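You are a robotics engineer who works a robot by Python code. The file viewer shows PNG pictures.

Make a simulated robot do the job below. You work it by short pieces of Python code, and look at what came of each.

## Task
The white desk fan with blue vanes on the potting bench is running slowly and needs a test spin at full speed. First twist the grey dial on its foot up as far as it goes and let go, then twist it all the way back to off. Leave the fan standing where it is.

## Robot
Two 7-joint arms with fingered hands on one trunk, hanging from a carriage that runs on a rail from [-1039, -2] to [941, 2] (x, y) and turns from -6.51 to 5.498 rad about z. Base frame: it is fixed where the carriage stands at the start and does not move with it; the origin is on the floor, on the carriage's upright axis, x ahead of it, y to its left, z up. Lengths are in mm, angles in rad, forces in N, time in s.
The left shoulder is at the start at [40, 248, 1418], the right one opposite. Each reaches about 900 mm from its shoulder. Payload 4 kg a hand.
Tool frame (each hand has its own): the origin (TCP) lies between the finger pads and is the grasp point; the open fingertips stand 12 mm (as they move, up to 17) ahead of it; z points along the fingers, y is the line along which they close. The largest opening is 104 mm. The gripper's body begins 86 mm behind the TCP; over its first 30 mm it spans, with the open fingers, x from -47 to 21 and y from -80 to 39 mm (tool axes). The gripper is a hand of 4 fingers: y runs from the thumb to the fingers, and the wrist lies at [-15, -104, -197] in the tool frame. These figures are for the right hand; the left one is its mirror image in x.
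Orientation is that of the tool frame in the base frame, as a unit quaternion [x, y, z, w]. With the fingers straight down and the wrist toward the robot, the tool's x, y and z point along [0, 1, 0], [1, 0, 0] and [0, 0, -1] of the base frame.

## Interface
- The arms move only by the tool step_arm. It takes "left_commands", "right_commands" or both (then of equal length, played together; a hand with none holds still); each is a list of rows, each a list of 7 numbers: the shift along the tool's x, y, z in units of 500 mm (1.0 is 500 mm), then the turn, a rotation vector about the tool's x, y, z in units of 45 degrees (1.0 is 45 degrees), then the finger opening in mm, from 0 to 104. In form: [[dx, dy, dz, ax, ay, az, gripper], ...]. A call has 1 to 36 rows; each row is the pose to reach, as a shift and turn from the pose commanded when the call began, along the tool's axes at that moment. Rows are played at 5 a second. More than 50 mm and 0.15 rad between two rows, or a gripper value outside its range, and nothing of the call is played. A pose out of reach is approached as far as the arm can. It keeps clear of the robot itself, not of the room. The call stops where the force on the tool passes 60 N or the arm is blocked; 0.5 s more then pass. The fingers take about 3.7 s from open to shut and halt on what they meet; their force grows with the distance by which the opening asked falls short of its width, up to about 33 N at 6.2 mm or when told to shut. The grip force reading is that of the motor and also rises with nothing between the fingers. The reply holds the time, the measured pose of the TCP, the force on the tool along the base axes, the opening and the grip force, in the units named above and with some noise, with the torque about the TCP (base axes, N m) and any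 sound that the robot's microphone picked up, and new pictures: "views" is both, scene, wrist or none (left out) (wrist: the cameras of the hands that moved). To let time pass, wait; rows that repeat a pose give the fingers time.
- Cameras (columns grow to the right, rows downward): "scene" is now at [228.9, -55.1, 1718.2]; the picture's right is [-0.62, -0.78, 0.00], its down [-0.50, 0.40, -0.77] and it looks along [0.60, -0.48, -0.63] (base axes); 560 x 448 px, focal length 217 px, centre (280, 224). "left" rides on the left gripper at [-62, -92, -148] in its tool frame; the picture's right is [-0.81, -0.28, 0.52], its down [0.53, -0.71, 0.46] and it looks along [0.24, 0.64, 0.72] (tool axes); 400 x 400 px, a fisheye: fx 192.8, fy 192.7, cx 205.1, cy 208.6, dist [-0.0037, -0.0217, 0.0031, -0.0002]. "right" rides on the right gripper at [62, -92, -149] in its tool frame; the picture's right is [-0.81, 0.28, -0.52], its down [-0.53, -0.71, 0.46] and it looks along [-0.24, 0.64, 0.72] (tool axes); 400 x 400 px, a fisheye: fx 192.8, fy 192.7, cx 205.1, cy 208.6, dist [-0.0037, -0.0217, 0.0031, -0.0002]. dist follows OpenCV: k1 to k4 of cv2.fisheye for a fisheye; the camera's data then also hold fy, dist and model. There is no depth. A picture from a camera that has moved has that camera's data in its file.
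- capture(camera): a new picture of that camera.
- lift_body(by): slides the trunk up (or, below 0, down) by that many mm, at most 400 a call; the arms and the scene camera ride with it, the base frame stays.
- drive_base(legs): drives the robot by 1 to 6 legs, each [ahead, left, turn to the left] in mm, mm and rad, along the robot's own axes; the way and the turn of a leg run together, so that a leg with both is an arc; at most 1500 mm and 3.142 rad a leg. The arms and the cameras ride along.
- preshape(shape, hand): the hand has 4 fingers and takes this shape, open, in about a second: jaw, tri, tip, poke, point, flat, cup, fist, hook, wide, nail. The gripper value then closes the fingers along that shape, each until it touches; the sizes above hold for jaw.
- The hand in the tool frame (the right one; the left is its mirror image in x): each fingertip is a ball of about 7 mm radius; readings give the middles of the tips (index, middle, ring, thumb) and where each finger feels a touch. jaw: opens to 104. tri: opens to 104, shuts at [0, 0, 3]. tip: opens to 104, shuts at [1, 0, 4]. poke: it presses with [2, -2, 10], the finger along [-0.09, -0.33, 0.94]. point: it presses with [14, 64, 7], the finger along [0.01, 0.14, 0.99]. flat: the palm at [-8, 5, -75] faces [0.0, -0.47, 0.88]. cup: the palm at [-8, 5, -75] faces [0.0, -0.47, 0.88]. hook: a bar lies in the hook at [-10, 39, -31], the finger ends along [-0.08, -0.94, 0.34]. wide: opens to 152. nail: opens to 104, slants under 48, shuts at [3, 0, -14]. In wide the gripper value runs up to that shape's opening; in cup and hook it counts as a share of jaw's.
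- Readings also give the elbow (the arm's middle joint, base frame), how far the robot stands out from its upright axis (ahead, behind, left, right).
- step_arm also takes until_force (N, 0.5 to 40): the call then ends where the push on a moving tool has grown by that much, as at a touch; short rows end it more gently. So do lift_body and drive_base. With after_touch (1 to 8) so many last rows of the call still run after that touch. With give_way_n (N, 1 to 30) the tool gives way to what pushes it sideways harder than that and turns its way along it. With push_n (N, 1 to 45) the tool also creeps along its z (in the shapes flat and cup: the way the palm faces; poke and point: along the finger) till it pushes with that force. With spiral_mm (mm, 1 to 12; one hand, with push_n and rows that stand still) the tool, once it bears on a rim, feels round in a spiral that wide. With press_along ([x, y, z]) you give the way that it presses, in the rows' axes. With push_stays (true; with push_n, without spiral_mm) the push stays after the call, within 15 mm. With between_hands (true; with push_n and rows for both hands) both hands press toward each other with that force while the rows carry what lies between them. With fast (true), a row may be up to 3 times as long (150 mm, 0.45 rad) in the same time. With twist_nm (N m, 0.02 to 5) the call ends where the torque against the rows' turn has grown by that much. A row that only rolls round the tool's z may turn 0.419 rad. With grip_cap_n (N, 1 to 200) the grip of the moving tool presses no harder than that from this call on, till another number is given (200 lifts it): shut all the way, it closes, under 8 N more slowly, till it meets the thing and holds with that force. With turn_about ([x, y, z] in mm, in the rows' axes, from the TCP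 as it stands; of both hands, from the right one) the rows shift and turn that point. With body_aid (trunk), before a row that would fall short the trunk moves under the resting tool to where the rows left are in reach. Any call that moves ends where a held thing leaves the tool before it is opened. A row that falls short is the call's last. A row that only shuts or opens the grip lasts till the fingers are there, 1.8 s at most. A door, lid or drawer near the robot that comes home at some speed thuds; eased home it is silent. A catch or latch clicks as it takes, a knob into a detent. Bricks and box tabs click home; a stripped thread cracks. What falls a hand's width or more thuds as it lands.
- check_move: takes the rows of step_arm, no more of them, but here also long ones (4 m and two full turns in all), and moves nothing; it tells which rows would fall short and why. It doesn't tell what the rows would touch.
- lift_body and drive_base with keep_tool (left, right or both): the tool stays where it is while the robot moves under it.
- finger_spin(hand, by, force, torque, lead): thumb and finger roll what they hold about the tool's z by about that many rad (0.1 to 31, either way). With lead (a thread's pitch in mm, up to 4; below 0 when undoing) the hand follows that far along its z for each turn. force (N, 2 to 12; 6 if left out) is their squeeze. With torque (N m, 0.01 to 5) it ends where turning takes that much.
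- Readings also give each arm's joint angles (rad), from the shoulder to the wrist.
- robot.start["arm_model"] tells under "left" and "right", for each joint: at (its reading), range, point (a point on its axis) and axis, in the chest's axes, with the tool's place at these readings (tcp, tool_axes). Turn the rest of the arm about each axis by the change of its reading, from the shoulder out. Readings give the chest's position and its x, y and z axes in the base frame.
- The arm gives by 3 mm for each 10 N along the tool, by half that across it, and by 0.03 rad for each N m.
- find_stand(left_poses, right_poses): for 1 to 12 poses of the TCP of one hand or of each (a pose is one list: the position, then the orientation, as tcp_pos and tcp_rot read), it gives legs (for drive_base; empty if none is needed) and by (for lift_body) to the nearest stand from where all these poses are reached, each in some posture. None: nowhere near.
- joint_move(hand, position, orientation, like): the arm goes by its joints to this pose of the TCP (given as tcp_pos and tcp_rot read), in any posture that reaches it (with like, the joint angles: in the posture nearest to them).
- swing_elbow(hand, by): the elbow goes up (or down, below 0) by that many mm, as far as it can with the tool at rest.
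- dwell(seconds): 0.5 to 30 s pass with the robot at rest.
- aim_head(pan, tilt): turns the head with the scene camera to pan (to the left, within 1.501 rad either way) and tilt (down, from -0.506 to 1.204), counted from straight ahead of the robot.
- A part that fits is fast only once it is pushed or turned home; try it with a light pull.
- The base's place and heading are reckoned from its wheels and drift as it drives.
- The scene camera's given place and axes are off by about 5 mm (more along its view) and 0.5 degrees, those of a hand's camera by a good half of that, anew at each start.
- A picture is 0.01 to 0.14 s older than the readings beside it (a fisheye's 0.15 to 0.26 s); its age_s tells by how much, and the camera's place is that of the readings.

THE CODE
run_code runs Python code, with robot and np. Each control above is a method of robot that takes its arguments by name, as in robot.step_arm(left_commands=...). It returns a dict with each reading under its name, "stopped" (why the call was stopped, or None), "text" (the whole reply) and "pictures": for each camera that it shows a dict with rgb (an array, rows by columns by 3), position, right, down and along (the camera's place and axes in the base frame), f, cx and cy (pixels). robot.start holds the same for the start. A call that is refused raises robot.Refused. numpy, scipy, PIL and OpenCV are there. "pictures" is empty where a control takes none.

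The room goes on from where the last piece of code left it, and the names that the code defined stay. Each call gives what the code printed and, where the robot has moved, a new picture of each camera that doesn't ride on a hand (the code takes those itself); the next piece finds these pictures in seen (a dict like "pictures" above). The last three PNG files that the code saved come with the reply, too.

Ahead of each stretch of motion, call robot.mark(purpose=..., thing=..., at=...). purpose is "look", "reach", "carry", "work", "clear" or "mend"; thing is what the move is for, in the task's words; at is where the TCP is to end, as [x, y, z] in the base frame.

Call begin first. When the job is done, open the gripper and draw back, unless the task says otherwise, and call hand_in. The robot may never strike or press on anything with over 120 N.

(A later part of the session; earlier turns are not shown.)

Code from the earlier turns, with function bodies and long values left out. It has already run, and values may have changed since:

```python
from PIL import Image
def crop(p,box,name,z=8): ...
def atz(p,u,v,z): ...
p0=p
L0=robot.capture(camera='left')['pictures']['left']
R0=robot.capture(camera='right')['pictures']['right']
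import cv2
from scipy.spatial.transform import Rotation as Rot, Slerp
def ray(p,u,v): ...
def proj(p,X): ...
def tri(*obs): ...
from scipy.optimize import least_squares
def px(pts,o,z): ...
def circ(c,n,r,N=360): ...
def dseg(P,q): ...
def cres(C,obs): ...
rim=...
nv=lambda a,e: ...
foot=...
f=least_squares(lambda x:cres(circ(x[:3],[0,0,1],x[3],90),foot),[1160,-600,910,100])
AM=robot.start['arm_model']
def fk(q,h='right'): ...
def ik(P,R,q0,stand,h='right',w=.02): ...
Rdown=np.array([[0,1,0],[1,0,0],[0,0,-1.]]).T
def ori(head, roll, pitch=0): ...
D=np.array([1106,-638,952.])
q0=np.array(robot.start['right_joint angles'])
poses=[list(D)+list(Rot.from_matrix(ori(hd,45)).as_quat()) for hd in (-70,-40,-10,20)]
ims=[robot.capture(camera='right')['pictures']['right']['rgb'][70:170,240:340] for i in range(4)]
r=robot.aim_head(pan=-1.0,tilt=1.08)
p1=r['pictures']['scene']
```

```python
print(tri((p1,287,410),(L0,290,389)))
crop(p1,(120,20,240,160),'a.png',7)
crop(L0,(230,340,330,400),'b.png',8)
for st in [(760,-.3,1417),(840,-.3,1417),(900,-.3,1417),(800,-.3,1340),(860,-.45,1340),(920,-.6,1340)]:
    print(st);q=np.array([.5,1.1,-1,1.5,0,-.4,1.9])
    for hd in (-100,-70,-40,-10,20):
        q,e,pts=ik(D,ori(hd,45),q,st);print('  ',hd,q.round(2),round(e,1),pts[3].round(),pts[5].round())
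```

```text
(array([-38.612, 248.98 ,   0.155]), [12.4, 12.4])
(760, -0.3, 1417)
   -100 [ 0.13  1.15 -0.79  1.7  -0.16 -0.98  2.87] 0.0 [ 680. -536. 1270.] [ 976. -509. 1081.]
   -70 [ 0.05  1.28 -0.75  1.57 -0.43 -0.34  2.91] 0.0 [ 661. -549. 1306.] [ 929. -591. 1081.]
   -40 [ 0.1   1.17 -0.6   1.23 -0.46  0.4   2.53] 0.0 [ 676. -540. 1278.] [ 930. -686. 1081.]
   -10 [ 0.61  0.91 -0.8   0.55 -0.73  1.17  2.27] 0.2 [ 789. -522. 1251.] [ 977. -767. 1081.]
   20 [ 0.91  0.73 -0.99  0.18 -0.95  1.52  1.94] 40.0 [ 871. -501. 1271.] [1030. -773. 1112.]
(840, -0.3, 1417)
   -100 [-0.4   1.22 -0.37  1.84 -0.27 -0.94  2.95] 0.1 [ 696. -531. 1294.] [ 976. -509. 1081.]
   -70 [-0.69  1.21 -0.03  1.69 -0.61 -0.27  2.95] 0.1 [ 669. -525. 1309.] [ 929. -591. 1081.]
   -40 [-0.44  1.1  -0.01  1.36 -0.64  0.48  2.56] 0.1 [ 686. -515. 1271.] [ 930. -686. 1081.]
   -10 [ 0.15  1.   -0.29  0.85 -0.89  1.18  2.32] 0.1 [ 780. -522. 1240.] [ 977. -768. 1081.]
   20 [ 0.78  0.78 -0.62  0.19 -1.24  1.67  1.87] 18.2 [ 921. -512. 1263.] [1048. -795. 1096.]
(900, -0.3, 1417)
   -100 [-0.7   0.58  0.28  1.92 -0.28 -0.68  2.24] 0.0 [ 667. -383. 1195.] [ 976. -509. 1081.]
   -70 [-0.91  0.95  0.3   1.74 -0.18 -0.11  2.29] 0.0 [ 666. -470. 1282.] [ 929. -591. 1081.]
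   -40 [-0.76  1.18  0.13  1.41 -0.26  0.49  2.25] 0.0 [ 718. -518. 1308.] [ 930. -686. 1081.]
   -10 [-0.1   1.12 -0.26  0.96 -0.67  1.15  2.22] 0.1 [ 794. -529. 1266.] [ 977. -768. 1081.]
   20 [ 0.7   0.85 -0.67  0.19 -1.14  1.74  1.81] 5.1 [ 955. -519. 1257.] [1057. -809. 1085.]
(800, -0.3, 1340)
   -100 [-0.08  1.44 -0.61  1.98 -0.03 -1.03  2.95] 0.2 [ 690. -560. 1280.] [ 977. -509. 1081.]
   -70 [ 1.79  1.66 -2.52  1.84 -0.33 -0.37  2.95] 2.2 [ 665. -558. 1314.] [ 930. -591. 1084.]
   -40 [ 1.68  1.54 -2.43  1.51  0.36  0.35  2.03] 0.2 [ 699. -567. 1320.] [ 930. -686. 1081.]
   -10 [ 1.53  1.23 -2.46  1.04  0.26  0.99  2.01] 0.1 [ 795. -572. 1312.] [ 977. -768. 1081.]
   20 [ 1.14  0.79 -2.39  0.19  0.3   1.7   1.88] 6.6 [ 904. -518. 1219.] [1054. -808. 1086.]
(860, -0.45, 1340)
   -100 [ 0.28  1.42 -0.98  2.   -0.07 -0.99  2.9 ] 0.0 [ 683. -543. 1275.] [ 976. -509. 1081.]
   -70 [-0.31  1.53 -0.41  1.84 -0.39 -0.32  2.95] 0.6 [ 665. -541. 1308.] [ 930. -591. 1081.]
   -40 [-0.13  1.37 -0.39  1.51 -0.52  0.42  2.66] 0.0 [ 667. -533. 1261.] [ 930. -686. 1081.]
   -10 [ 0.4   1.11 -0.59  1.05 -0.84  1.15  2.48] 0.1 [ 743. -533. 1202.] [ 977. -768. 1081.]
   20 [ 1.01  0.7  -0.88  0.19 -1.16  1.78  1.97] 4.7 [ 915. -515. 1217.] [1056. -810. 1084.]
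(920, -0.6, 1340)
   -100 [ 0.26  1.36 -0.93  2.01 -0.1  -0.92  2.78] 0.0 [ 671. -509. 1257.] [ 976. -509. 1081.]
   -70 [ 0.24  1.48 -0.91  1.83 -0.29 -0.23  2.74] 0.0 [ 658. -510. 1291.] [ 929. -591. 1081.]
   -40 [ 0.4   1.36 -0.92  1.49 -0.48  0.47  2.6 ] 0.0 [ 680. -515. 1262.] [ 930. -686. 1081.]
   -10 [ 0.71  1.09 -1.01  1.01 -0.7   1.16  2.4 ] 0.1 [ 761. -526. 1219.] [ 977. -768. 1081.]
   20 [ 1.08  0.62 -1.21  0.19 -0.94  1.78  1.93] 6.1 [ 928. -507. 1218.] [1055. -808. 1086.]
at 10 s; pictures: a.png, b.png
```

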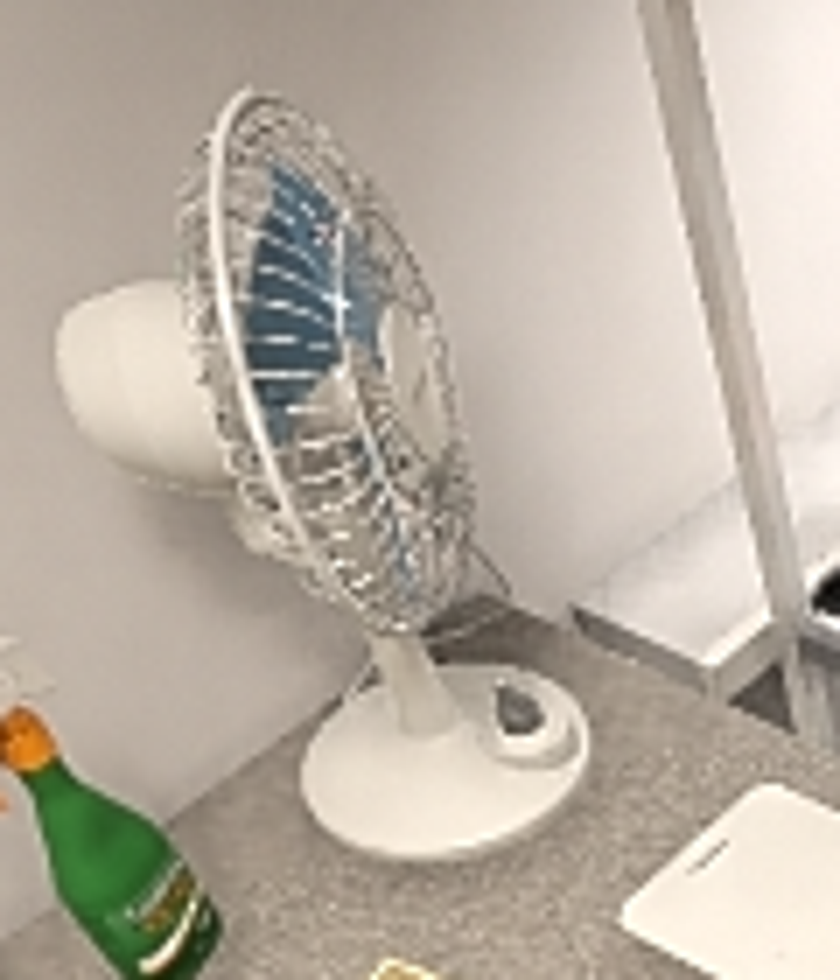

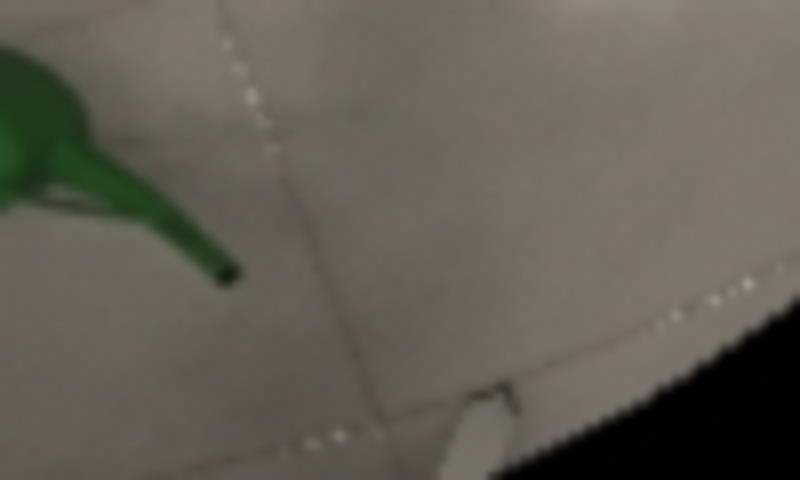

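```python
rim.append((p1,px([(250,93),(225,130),(213,200),(225,300),(255,420),(300,520),(350,600),(400,630),(300,115),(360,175),(420,280)],(120,20),7)))
f=least_squares(lambda x:cres(circ(x[:3],nv(x[3],x[4]),x[5],90),rim),[1130,-620,1180,-2.4,0,130],x_scale=[10,10,10,.1,.1,10],loss='soft_l1');print(f.x,np.round(f.fun,1))
cage=f.x
hub=tri((p1,*px([(420,385)],(120,20),7)[0]),(R0,*px([(640,378)],(240,70),9)[0]),(p0,*px([(462,305)],(210,140),8)[0]));print(hub,(hub[0]-cage[:3])@nv(cage[3],cage[4]))
from scipy.spatial import cKDTree
def cagepts(c,bulge=48):
    n=np.array(nv(c[3],c[4]));P=[]
    for t in np.linspace(-np.pi/2,np.pi/2,61):
        rr=(c[5]+3)*abs(np.cos(t))**.7; P.append(circ(c[:3]+n*bulge*np.sign(t)*abs(np.sin(t))**.7,n,max(rr,1),120))
    return np.vstack(P)
def box(a,b,s=8): return np.array(np.meshgrid(*[np.linspace(a[i],b[i],max(2,int((b[i]-a[i])/s)+1)) for i in range(3)])).reshape(3,-1).T
parts=dict(fing=(box([-47,-60,-86],[24,65,-15]),0),body=(box([-47,-80,-116],[21,39,-86]),0),wrist=(np.linspace([-15,-60,-138],[-15,-104,-197],6),48),cam=(np.array([[62,-92,-149.],[66,-102,-160]]),22))
T=cKDTree(cagepts(cage))
def clear(P,R): return {k:int(T.query(v@R.T+P)[0].min()-r) for k,(v,r) in parts.items()}
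for roll in (45,55,65):
    for hd in (-120,-100,-80,-60,-40,-20,0,20,40): print(roll,hd,clear(D,ori(hd,roll)))
```

```text
[1098.365 -617.898 1182.406   -2.545    0.03   135.132] [0.7 0.2 0.5 0.5 0.3 0.6 0.4 0.1 0.4 1.4 2.4 1.8 0.5 1.5 3.1 3.2 2.5 1.4 0.6 0.7 0.3 0.  0.4 0.4 1.1 1.4 3.3 0.2 1.6 2.9]
(array([1076.979, -643.376, 1182.776]), [6.6, 11.2, 5.4]) 32.00441345344098
45 -120 {'fing': 17, 'body': 5, 'wrist': -9, 'cam': -6}
45 -100 {'fing': 18, 'body': 10, 'wrist': -4, 'cam': -12}
45 -80 {'fing': 22, 'body': 21, 'wrist': 12, 'cam': -13}
45 -60 {'fing': 29, 'body': 32, 'wrist': 31, 'cam': -2}
45 -40 {'fing': 32, 'body': 35, 'wrist': 43, 'cam': 23}
45 -20 {'fing': 30, 'body': 30, 'wrist': 47, 'cam': 40}
45 0 {'fing': 28, 'body': 25, 'wrist': 42, 'cam': 47}
45 20 {'fing': 28, 'body': 22, 'wrist': 32, 'cam': 43}
45 40 {'fing': 27, 'body': 21, 'wrist': 22, 'cam': 30}
55 -120 {'fing': 28, 'body': 23, 'wrist': 13, 'cam': -5}
55 -100 {'fing': 30, 'body': 29, 'wrist': 19, 'cam': -17}
55 -80 {'fing': 36, 'body': 39, 'wrist': 35, 'cam': -3}
55 -60 {'fing': 43, 'body': 47, 'wrist': 52, 'cam': 24}
55 -40 {'fing': 46, 'body': 50, 'wrist': 63, 'cam': 48}
55 -20 {'fing': 44, 'body': 47, 'wrist': 66, 'cam': 61}
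55 0 {'fing': 42, 'body': 44, 'wrist': 61, 'cam': 63}
55 20 {'fing': 41, 'body': 42, 'wrist': 51, 'cam': 55}
55 40 {'fing': 40, 'body': 41, 'wrist': 43, 'cam': 38}
65 -120 {'fing': 41, 'body': 43, 'wrist': 37, 'cam': 8}
65 -100 {'fing': 45, 'body': 48, 'wrist': 42, 'cam': 5}
65 -80 {'fing': 50, 'body': 54, 'wrist': 56, 'cam': 23}
65 -60 {'fing': 55, 'body': 62, 'wrist': 71, 'cam': 50}
65 -40 {'fing': 57, 'body': 65, 'wrist': 81, 'cam': 71}
65 -20 {'fing': 57, 'body': 63, 'wrist': 84, 'cam': 82}
65 0 {'fing': 56, 'body': 60, 'wrist': 79, 'cam': 81}
65 20 {'fing': 56, 'body': 59, 'wrist': 71, 'cam': 69}
65 40 {'fing': 55, 'body': 58, 'wrist': 64, 'cam': 53}
at 10 s; pictures: none, as the robot has not moved
```

```python
last=r
def pose(h='right',s=None):
    s=s or last; return np.array(s[h+'_tcp_pos']),Rot.from_quat(s[h+'_tcp_rot']).as_matrix()
def row(P0,R0_,P,R,g): return [float(v) for v in np.r_[R0_.T@(np.array(P)-P0)/500,Rot.from_matrix(R0_.T@R).as_rotvec()/(np.pi/4),g]]
def ease(n):
    t=np.arange(1,n+1)/n; return .5*t+.5*(3*t*t-2*t**3)
def rows_to(h,P,R,g,n=None,g0=None,start=None,mm=36,rad=.11):
    Pa,Ra=start or pose(h);rv=Rot.from_matrix(Ra.T@R).as_rotvec();P=np.array(P,float)
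    n=n or max(2,int(np.ceil(max(np.linalg.norm(P-Pa)/mm,np.linalg.norm(rv)/rad))))
    g0=g if g0 is None else g0
    return [row(Pa,Ra,Pa+(P-Pa)*s,Ra@Rot.from_rotvec(rv*s).as_matrix(),g0+(g-g0)*s) for s in ease(n)]
def show(r,h='right'):
    print('stopped:',r['stopped']);print('\n'.join(l for l in r['text'].split('\n') if not l.startswith('left' if h=='right' else '#')))
Lr=rows_to('left',[305,-50,1270],ori(-62,0,10),103.4,n=11)
Rr=rows_to('right',[335,-625,1050],ori(25,0,10),60,n=11)
print(robot.check_move(left_commands=Lr,right_commands=Rr)['text'])
print(ik([305,-50,1270],ori(-62,0,10),np.array(last['left_joint angles']),(0,0,1417),'left'))
print(ik([335,-625,1050],ori(25,0,10),np.array(last['right_joint angles']),(0,0,1417)))
```

```text
every row is in reach
left fingertips at the last pose, as now bent (base frame): [[327.0, -103.0, 1278.0], [343.0, -97.0, 1277.0], [358.0, -89.0, 1281.0], [279.0, 1.0, 1258.0]]
right fingertips at the last pose, as now bent (base frame): [[384.0, -595.0, 1057.0], [393.0, -610.0, 1056.0], [399.0, -625.0, 1060.0], [282.0, -649.0, 1038.0]]
(array([ 0.658,  0.215, -0.785,  2.463,  0.755, -1.764,  0.347]), np.float64(6.463712801373919), array([[  40.   ,  176.5  , 1417.   ],
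       [  40.   ,  248.3  , 1417.   ],
       [  98.137,  268.959, 1341.811],
       [ 253.914,  296.134, 1175.856],
       [ 274.815,  216.359, 1258.28 ],
       [ 261.316,   73.113, 1449.188],
       [ 279.311,   37.999, 1410.9  ]]))
(array([ 0.432,  1.885, -1.357,  1.587,  0.261,  0.616,  1.069]), np.float64(0.0664080125133154), array([[  40.   , -176.5  , 1417.   ],
       [  40.   , -248.3  , 1417.   ],
       [  27.453, -340.83 , 1444.334],
       [  15.929, -566.107, 1484.981],
       [  77.785, -627.861, 1407.812],
       [ 217.145, -696.491, 1226.106],
       [ 253.602, -679.531, 1188.609]]))
at 12 s; pictures: scene
```

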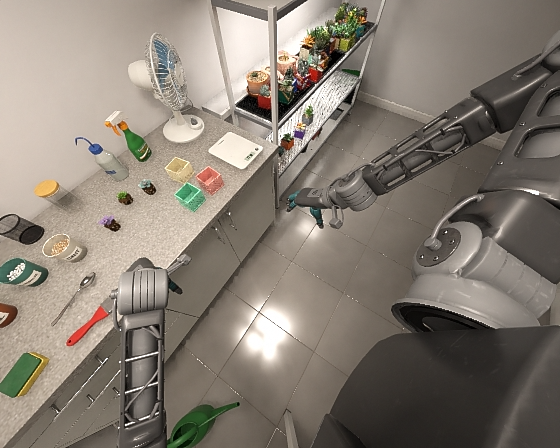

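```python
print([atz(p0,u/2,v/2,900).round() for u,v in [(340,473),(150,553),(10,607),(460,425)]])
Lr=rows_to('left',[305,-80,1255],ori(-62,0,12),103.4,n=11)
Rr=rows_to('right',[340,-625,1050],ori(22,0,10),70,n=11,g0=103.7)
robot.mark(purpose='reach',thing='grey dial on the fan',at=[340,-625,1050])
last=robot.step_arm(left_commands=Lr,right_commands=Rr);print(last['text'])
```

```text
[array([1306., -132.,  900.]), array([1300.,  295.,  900.]), array([1312.,  528.,  900.]), array([1298., -502.,  900.])]
clock: 15.3
left_tcp_pos: [304.2, -79.2, 1256.0]
left_tcp_rot: [0.965, 0.239, 0.025, 0.101]
left_ft_force: [-0.5, -0.1, 1.1]
left_wrist_torque: [-0.03, 0.0, 0.01]
left_gripper_width: 103.7
left_gripper_force: 0.0
left_shape: jaw
left_fingertips: [[-6.6, 58.9, 3.3], [10.7, 59.8, 4.3], [28.4, 60.9, 0.2], [0.3, -59.9, 1.6]]
left_joint angles: [0.681, 0.257, -0.911, 2.45, 0.668, -1.621, 0.407]
left_elbow: [256.0, 305.3, 1179.9]
right_tcp_pos: [340.7, -624.1, 1049.0]
right_tcp_rot: [0.557, 0.826, 0.072, 0.048]
right_ft_force: [-0.8, -0.7, 0.6]
right_wrist_torque: [-0.04, -0.03, 0.01]
right_gripper_width: 70.4
right_gripper_force: 0.2
right_shape: jaw
right_fingertips: [[6.2, 41.6, 3.8], [-10.5, 42.0, 3.8], [-27.1, 43.4, 0.3], [-0.1, -41.8, 2.6]]
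right_joint angles: [0.904, 1.88, -1.679, 1.607, -0.049, 0.546, 1.318]
right_elbow: [-20.0, -565.8, 1459.1]
left joints allow a turn about the tool's z of: [3.84, -0.698]
right joints allow a turn about the tool's z of: [3.316, -6.283]
trunk travel left (down, up): [-620.0, 143.0]
robot x, y, heading: [-1.8, 0.4, -0.004]
stands out: [406.0, 94.0, 389.0, 737.0]
chest position: [-0.3, 0.1, 1417.5]
chest axes: [[1.0, 0.0, 0.0], [0.0, 1.0, 0.0001], [0.0, -0.0001, 1.0]]
head pan, tilt: [-1.0, 1.08]
at 15 s; pictures: scene
```

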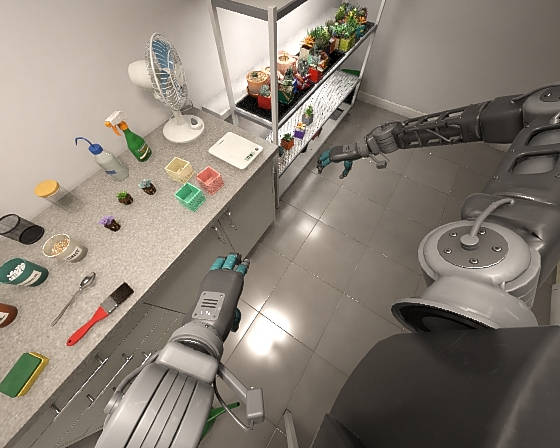

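```python
robot.mark(purpose='reach',thing='grey dial on the fan',at=[981,-693,1050])
last=robot.drive_base(legs=[[822,3,-0.27]]);print(last['text'])
p2=last['pictures']['scene']
L2=robot.capture(camera='left')['pictures']['left']; R2=robot.capture(camera='right')['pictures']['right']
crop(L2,(0,0,400,400),'a.png',2);crop(R2,(0,0,400,400),'b.png',2);crop(p2,(0,0,560,448),'c.png',2)
```

```text
clock: 20.0
left_tcp_pos: [1087.8, -158.6, 1255.6]
left_tcp_rot: [0.989, 0.105, 0.01, 0.104]
left_ft_force: [0.5, 0.7, -0.1]
left_wrist_torque: [-0.01, -0.04, 0.01]
left_gripper_width: 103.7
left_gripper_force: 0.1
left_shape: jaw
left_fingertips: [[-6.6, 58.9, 3.3], [10.7, 59.8, 4.3], [28.4, 60.9, 0.2], [0.3, -59.9, 1.6]]
left_joint angles: [0.679, 0.257, -0.913, 2.45, 0.667, -1.62, 0.408]
left_elbow: [1140.8, 229.2, 1181.3]
right_tcp_pos: [972.7, -691.6, 1049.0]
right_tcp_rot: [0.665, 0.741, 0.065, 0.058]
right_ft_force: [-0.8, -0.4, -0.2]
right_wrist_torque: [0.01, -0.02, 0.03]
right_gripper_width: 70.4
right_gripper_force: 0.0
right_shape: jaw
right_fingertips: [[6.2, 41.6, 3.8], [-10.5, 42.0, 3.8], [-27.1, 43.4, 0.3], [-0.1, -41.8, 2.6]]
right_joint angles: [0.902, 1.88, -1.677, 1.609, -0.051, 0.545, 1.319]
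right_elbow: [645.4, -540.5, 1459.0]
trunk travel left (down, up): [-620.0, 143.0]
robot x, y, heading: [814.4, -0.0, -0.274]
stands out: [406.0, 94.0, 389.0, 737.0]
chest position: [816.6, 1.0, 1419.2]
chest axes: [[0.9625, -0.2714, -0.0003], [0.2714, 0.9625, 0.0001], [0.0003, -0.0002, 1.0]]
head pan, tilt: [-1.0, 1.08]
at 20 s; pictures: scene, a.png, b.png, c.png
```

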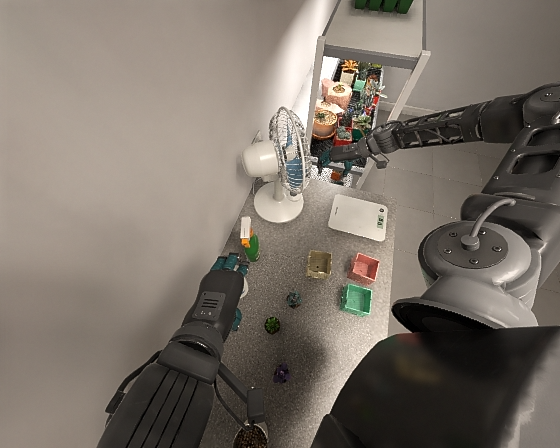

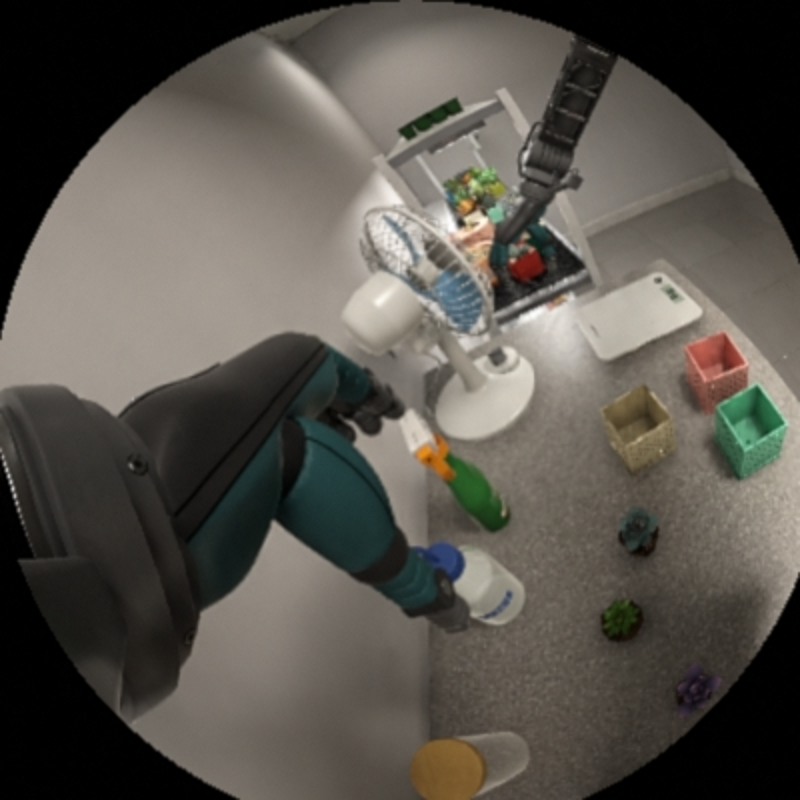

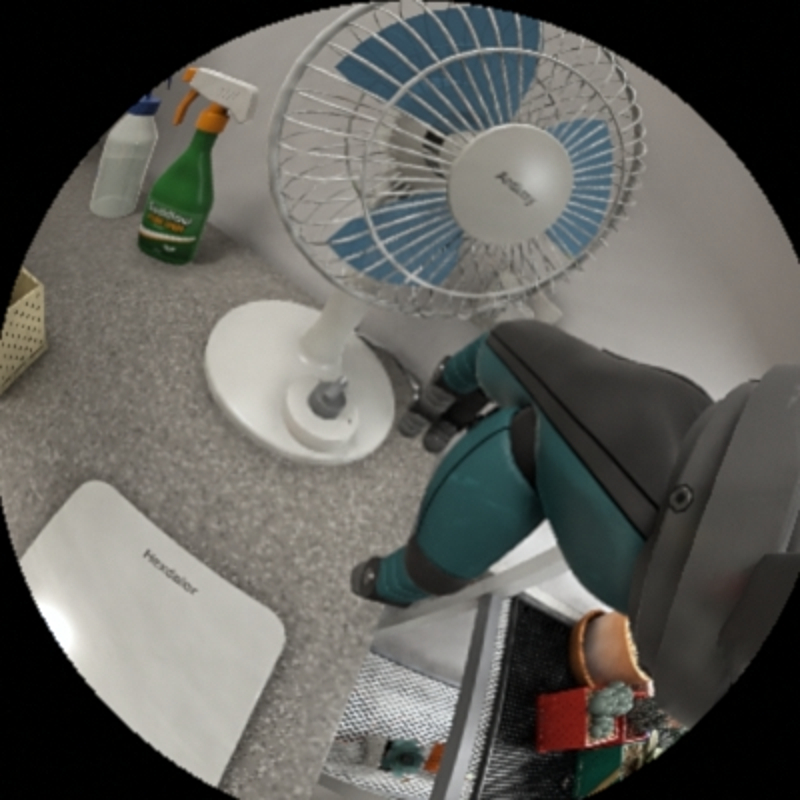

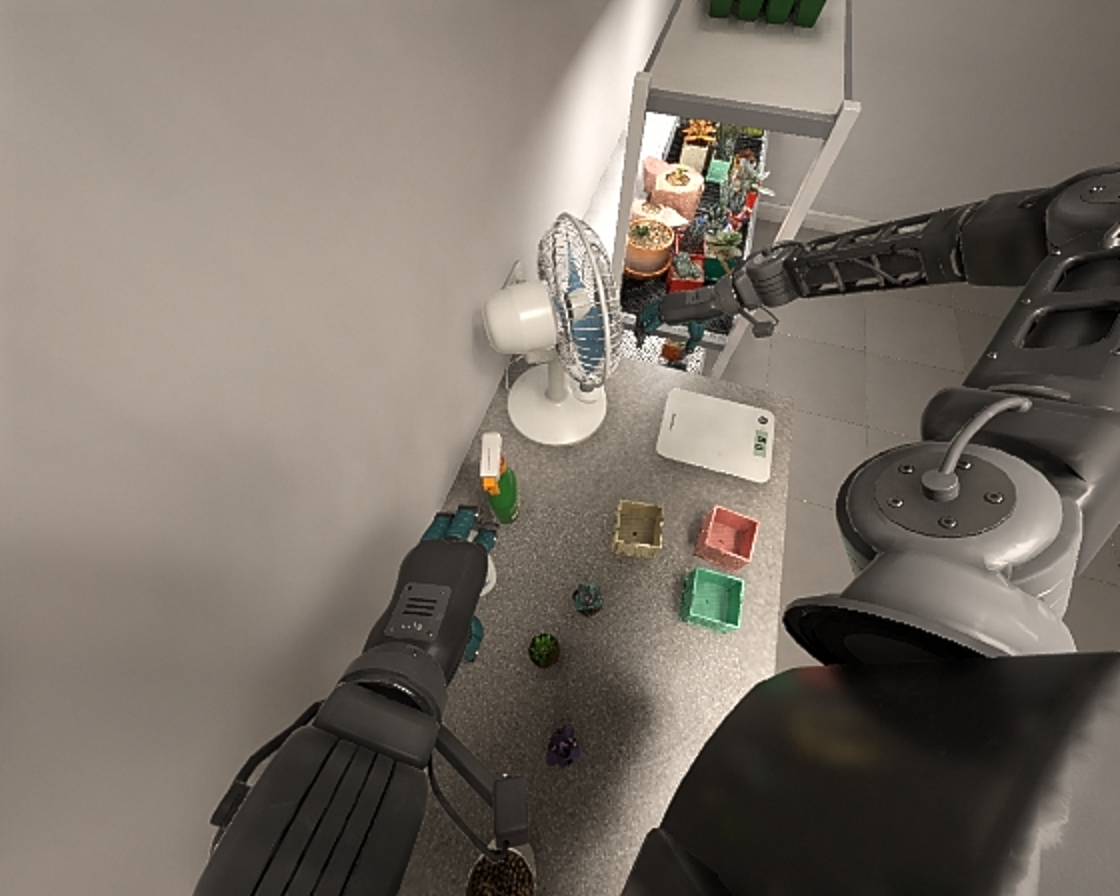

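```python
def avg(cam,n=5):
    ps=[robot.capture(camera=cam)['pictures'][cam] for i in range(n)]
    q=dict(ps[-1]);q['rgb']=np.mean([p['rgb'] for p in ps],0).round().astype(np.uint8);return q
R2=avg('right');L2=avg('left',3)
crop(R2,(130,165,200,235),'a.png',14);crop(L2,(210,155,280,225),'b.png',14);crop(p2,(235,100,335,230),'c.png',8)
for q in (R2,L2,p2): print({k:v for k,v in q.items() if k in('position','right','down','along')})
```

```text
{'position': array([ 851.4, -642.2, 1180.2]), 'right': array([ 0.268, -0.786,  0.558]), 'down': array([-0.563, -0.597, -0.571]), 'along': array([ 0.782, -0.161, -0.602])}
{'position': array([1004.1,  -52.8, 1381. ]), 'right': array([-0.827, -0.013, -0.562]), 'down': array([ 0.394,  0.7  , -0.596]), 'along': array([ 0.401, -0.714, -0.574])}
{'position': array([ 989.1, -105.2, 1687.5]), 'right': array([-0.957, -0.292,  0.   ]), 'down': array([-0.257,  0.844, -0.47 ]), 'along': array([ 0.137, -0.45 , -0.882])}
at 24 s; pictures: a.png, b.png, c.png
```

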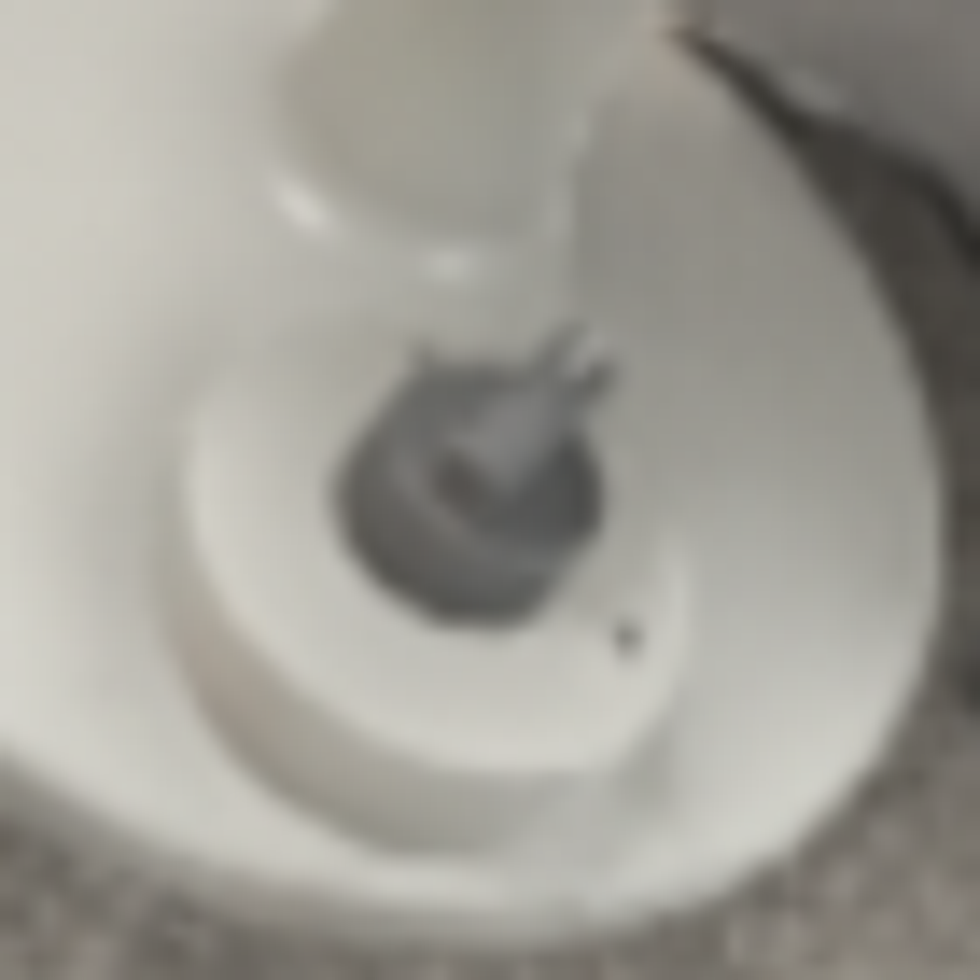

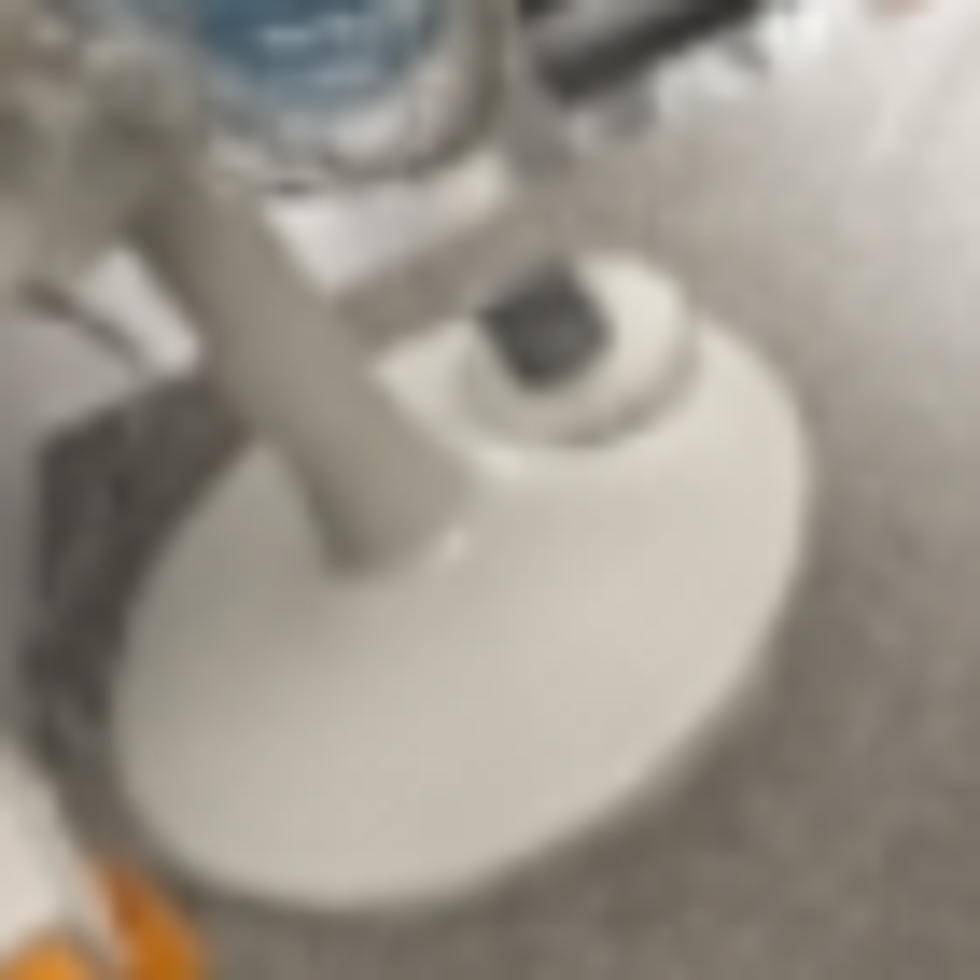

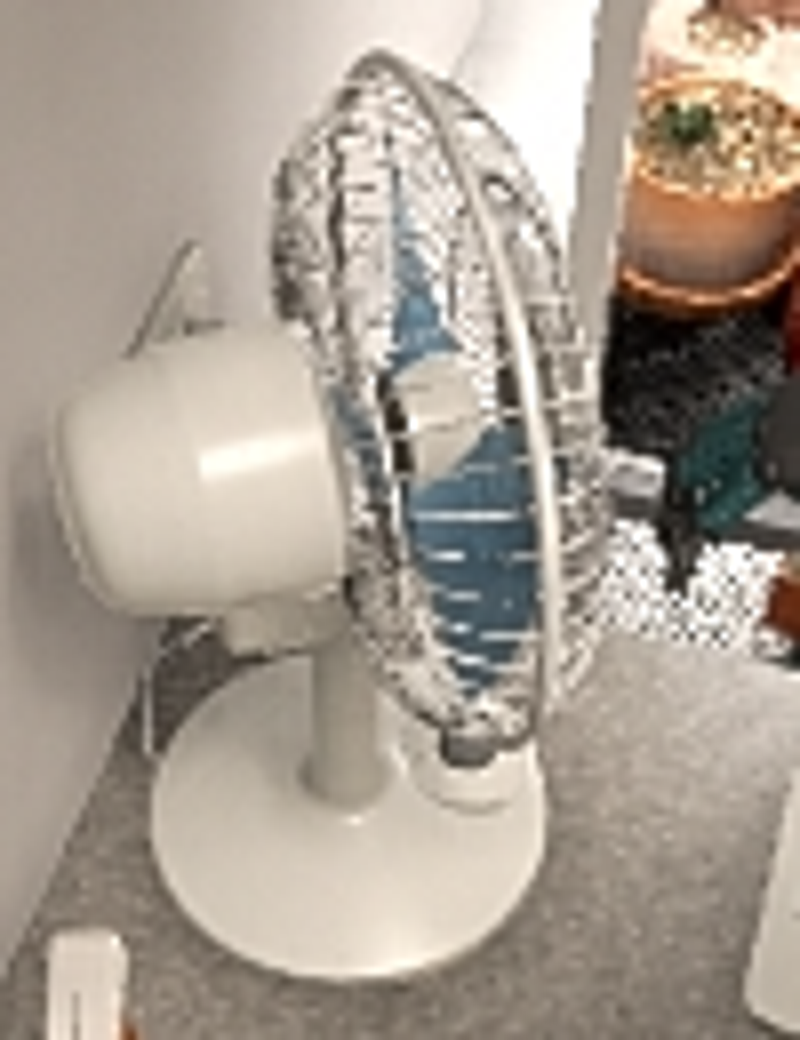

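```python
def virt(p,X,half=50,N=900):
    o=np.array(p['position']);a=np.array(X)-o;d=np.linalg.norm(a);a/=d;rt=np.cross(a,[0,0,1]);rt/=np.linalg.norm(rt);dn=np.cross(a,rt)
    f=N/2/half*d;u,v=np.meshgrid(np.arange(N)-N/2,np.arange(N)-N/2)
    W=a+u[...,None]/f*rt+v[...,None]/f*dn
    return dict(rgb=samp(p,o+W),position=o,right=rt,down=dn,along=a,f=f,cx=N/2,cy=N/2)
def projv(p,X):
    c=(np.array(X)-p['position'])@np.array([p['right'],p['down'],p['along']]).T
    if p.get('model')=='fisheye':
        r=np.hypot(c[...,0],c[...,1])+1e-9; th=np.arctan2(r,c[...,2]); k=p['dist']; rd=th*(1+k[0]*th**2+k[1]*th**4+k[2]*th**6+k[3]*th**8)
        return np.stack([p['cx']+p['f']*rd*c[...,0]/r,p['cy']+p['fy']*rd*c[...,1]/r],-1)
    return np.stack([p['cx']+p['f']*c[...,0]/c[...,2],p['cy']+p['f']*c[...,1]/c[...,2]],-1)
def samp(p,X):
    m=projv(p,X).astype(np.float32);return cv2.remap(p['rgb'],m[...,0],m[...,1],cv2.INTER_LANCZOS4)
def cres(C,obs):
    out=[]
    for p,pts in obs:
        P=projv(p,C); out+=[dseg(P,np.array(q)) for q in pts]
    return out
oR,oL=(130,165),(210,155)
pod=[(R2,px([(200,410),(187,480),(215,580),(290,680),(400,750),(500,772),(600,760),(665,700),(692,610),(680,540)],oR,14)),
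 (L2,px([(610,255),(665,280),(682,320),(650,375),(570,415),(510,400),(478,360)],oL,14))]
f=least_squares(lambda x:cres(circ(x[:3],[0,0,1],x[3]),pod),[1106,-638,935,33]);print('pod',f.x,f.fun.round(1));podx=f.x
foot=[(R2,px([(207,350),(222,318),(262,300),(310,307),(385,370),(396,410),(375,450),(325,464),(270,448),(225,405)],(0,0),2)),
(L2,px([(112,720),(150,570),(260,455),(750,350),(808,470),(770,640),(660,780),(500,875),(350,905),(190,865)],oL,14)),
(p2,px([(152,825),(190,720),(260,668),(545,815),(500,920),(350,978),(220,935)],(235,100),8))]
f=least_squares(lambda x:cres(circ(x[:3],[0,0,1],x[3]),foot),[1160,-600,910,100]);print('foot',f.x,f.fun.round(1));footx=f.x
rim=[(R2,px([(370,5),(310,55),(278,120),(273,180),(295,250),(340,290),(400,311),(470,312),(540,288),(600,240),(632,180),(638,120)],(0,0),2)),
(p2,px([(380,55),(435,120),(490,240),(530,400),(548,550),(545,690),(515,742)],(235,100),8)),
(L2,px([(385,208),(425,224),(462,258),(487,298),(488,325)],(0,0),2))]
f=least_squares(lambda x:cres(circ(x[:3],nv(x[3],x[4]),x[5]),rim),cage,x_scale=[10,10,10,.1,.1,10],loss='soft_l1');print('cage',f.x,np.round(f.fun,1));cage=f.x
print('hub',tri((R2,256,92),(p2,*px([(608,500)],(235,100),8)[0])))
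print('far top',tri((R2,*px([(595,350)],oR,14)[0]),(L2,*px([(478,318)],oL,14)[0])))
print('near top',tri((R2,*px([(478,468)],oR,14)[0]),(L2,*px([(560,260)],oL,14)[0])))
for m in [(627,637),(422,355)]:
    X=atz(R2,*px([m],oR,14)[0],podx[2]);d=X-podx[:3];print('mark',X,np.hypot(*d[:2]),np.degrees(np.arctan2(d[1],d[0])))
V=virt(R2,podx[:3]+[0,0,10]);Image.fromarray(V['rgb']).save('a.png')
VL=virt(L2,podx[:3]+[0,0,10],70);Image.fromarray(VL['rgb']).save('b.png')
```

```text
pod [1090.962 -630.01   949.094   33.871] [0.4 0.5 0.4 0.5 0.5 0.2 0.2 0.4 0.1 0.2 0.1 2.5 2.7 1.6 0.9 0.4 1.5]
foot [1148.919 -594.253  923.207  106.179] [1.3 1.  0.8 0.2 1.3 1.6 0.7 1.5 2.2 0.8 2.1 2.1 0.6 2.5 3.2 1.9 0.7 0.2 0.1 1.1 1.1 0.1 0.7 0.  1.1 2.1 2.5]
cage [1129.135 -615.861 1169.478   -2.5     -0.063  138.204] [2.3 0.6 1.1 1.3 1.1 0.6 0.  0.4 0.1 0.3 1.2 0.5 2.  1.3 1.3 1.1 1.1 1.5 0.3 2.1 2.4 2.  1.4 3.5]
hub (array([1042.972, -630.215, 1168.951]), [12.2, 12.2])
far top (array([1117.817, -631.514,  968.324]), [3.3, 3.3])
near top (array([1088.654, -630.856,  971.027]), [6.5, 6.5])
mark [1095.36  -655.018  949.094] 25.391556186874126 -80.02672092662023
mark [1114.434 -612.291  949.094] 29.40885926233089 37.049813351447106
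at 24 s; pictures: a.png, b.png
```

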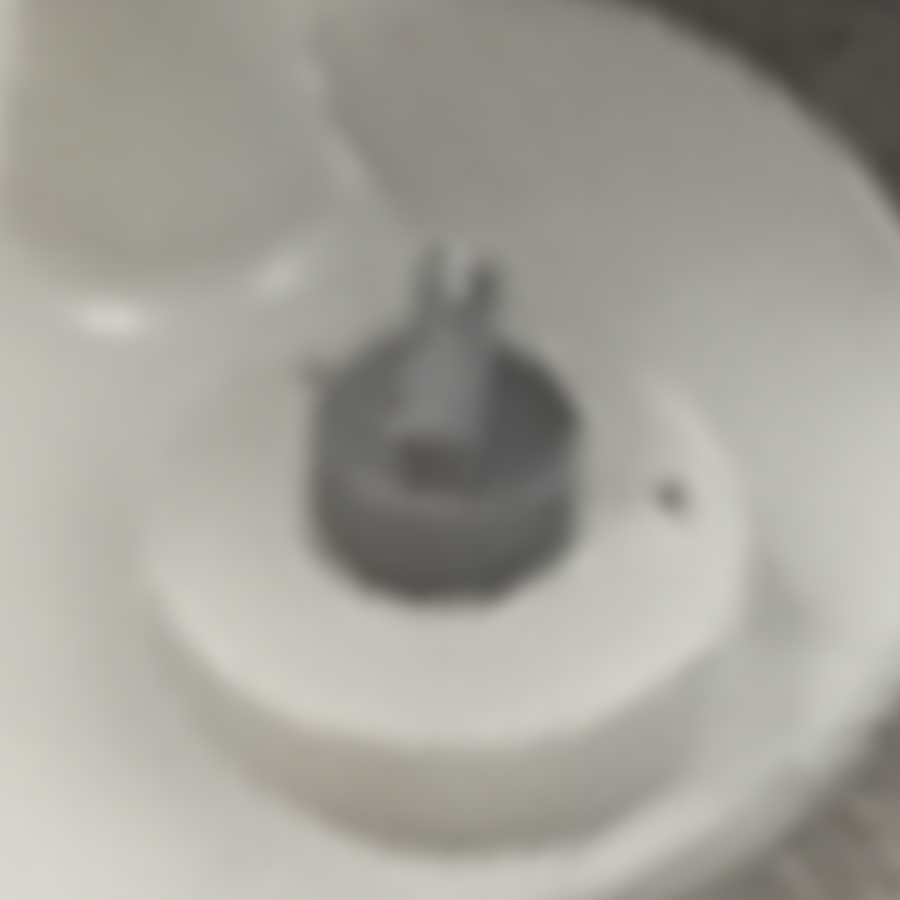

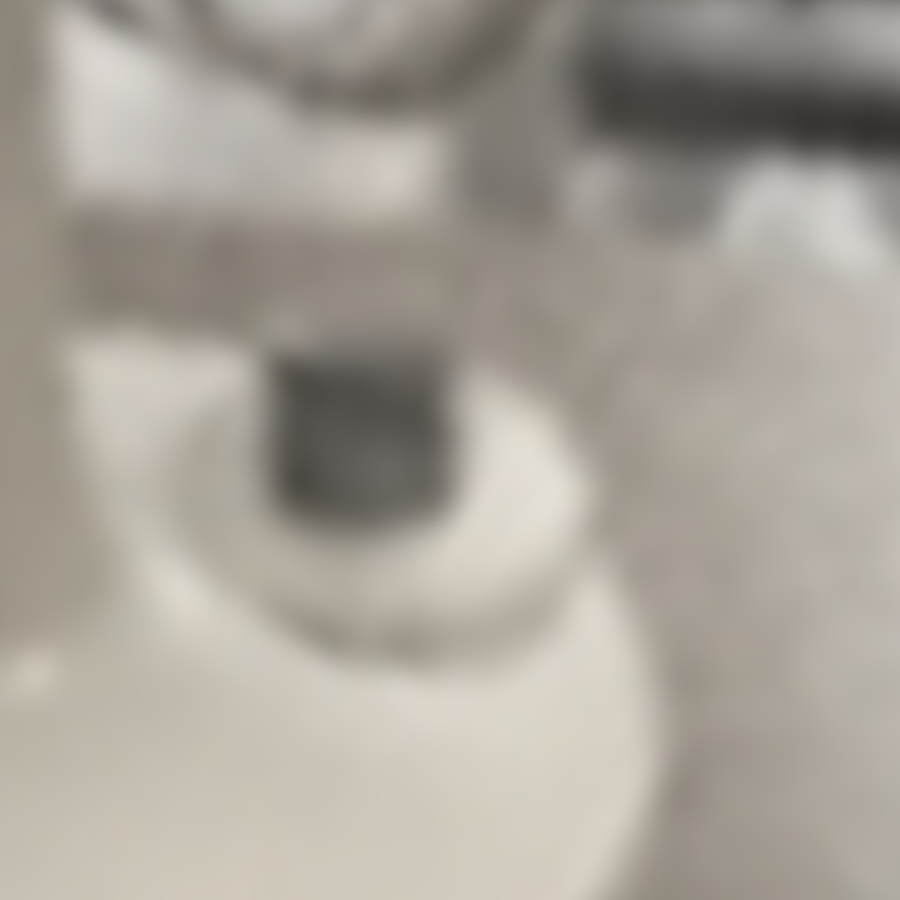

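```python
crop(R2,(125,0,335,200),'a.png',5);crop(L2,(165,90,285,230),'b.png',7);crop(p2,(305,110,415,190),'c.png',9)
```

```text
at 24 s; pictures: a.png, b.png, c.png
```

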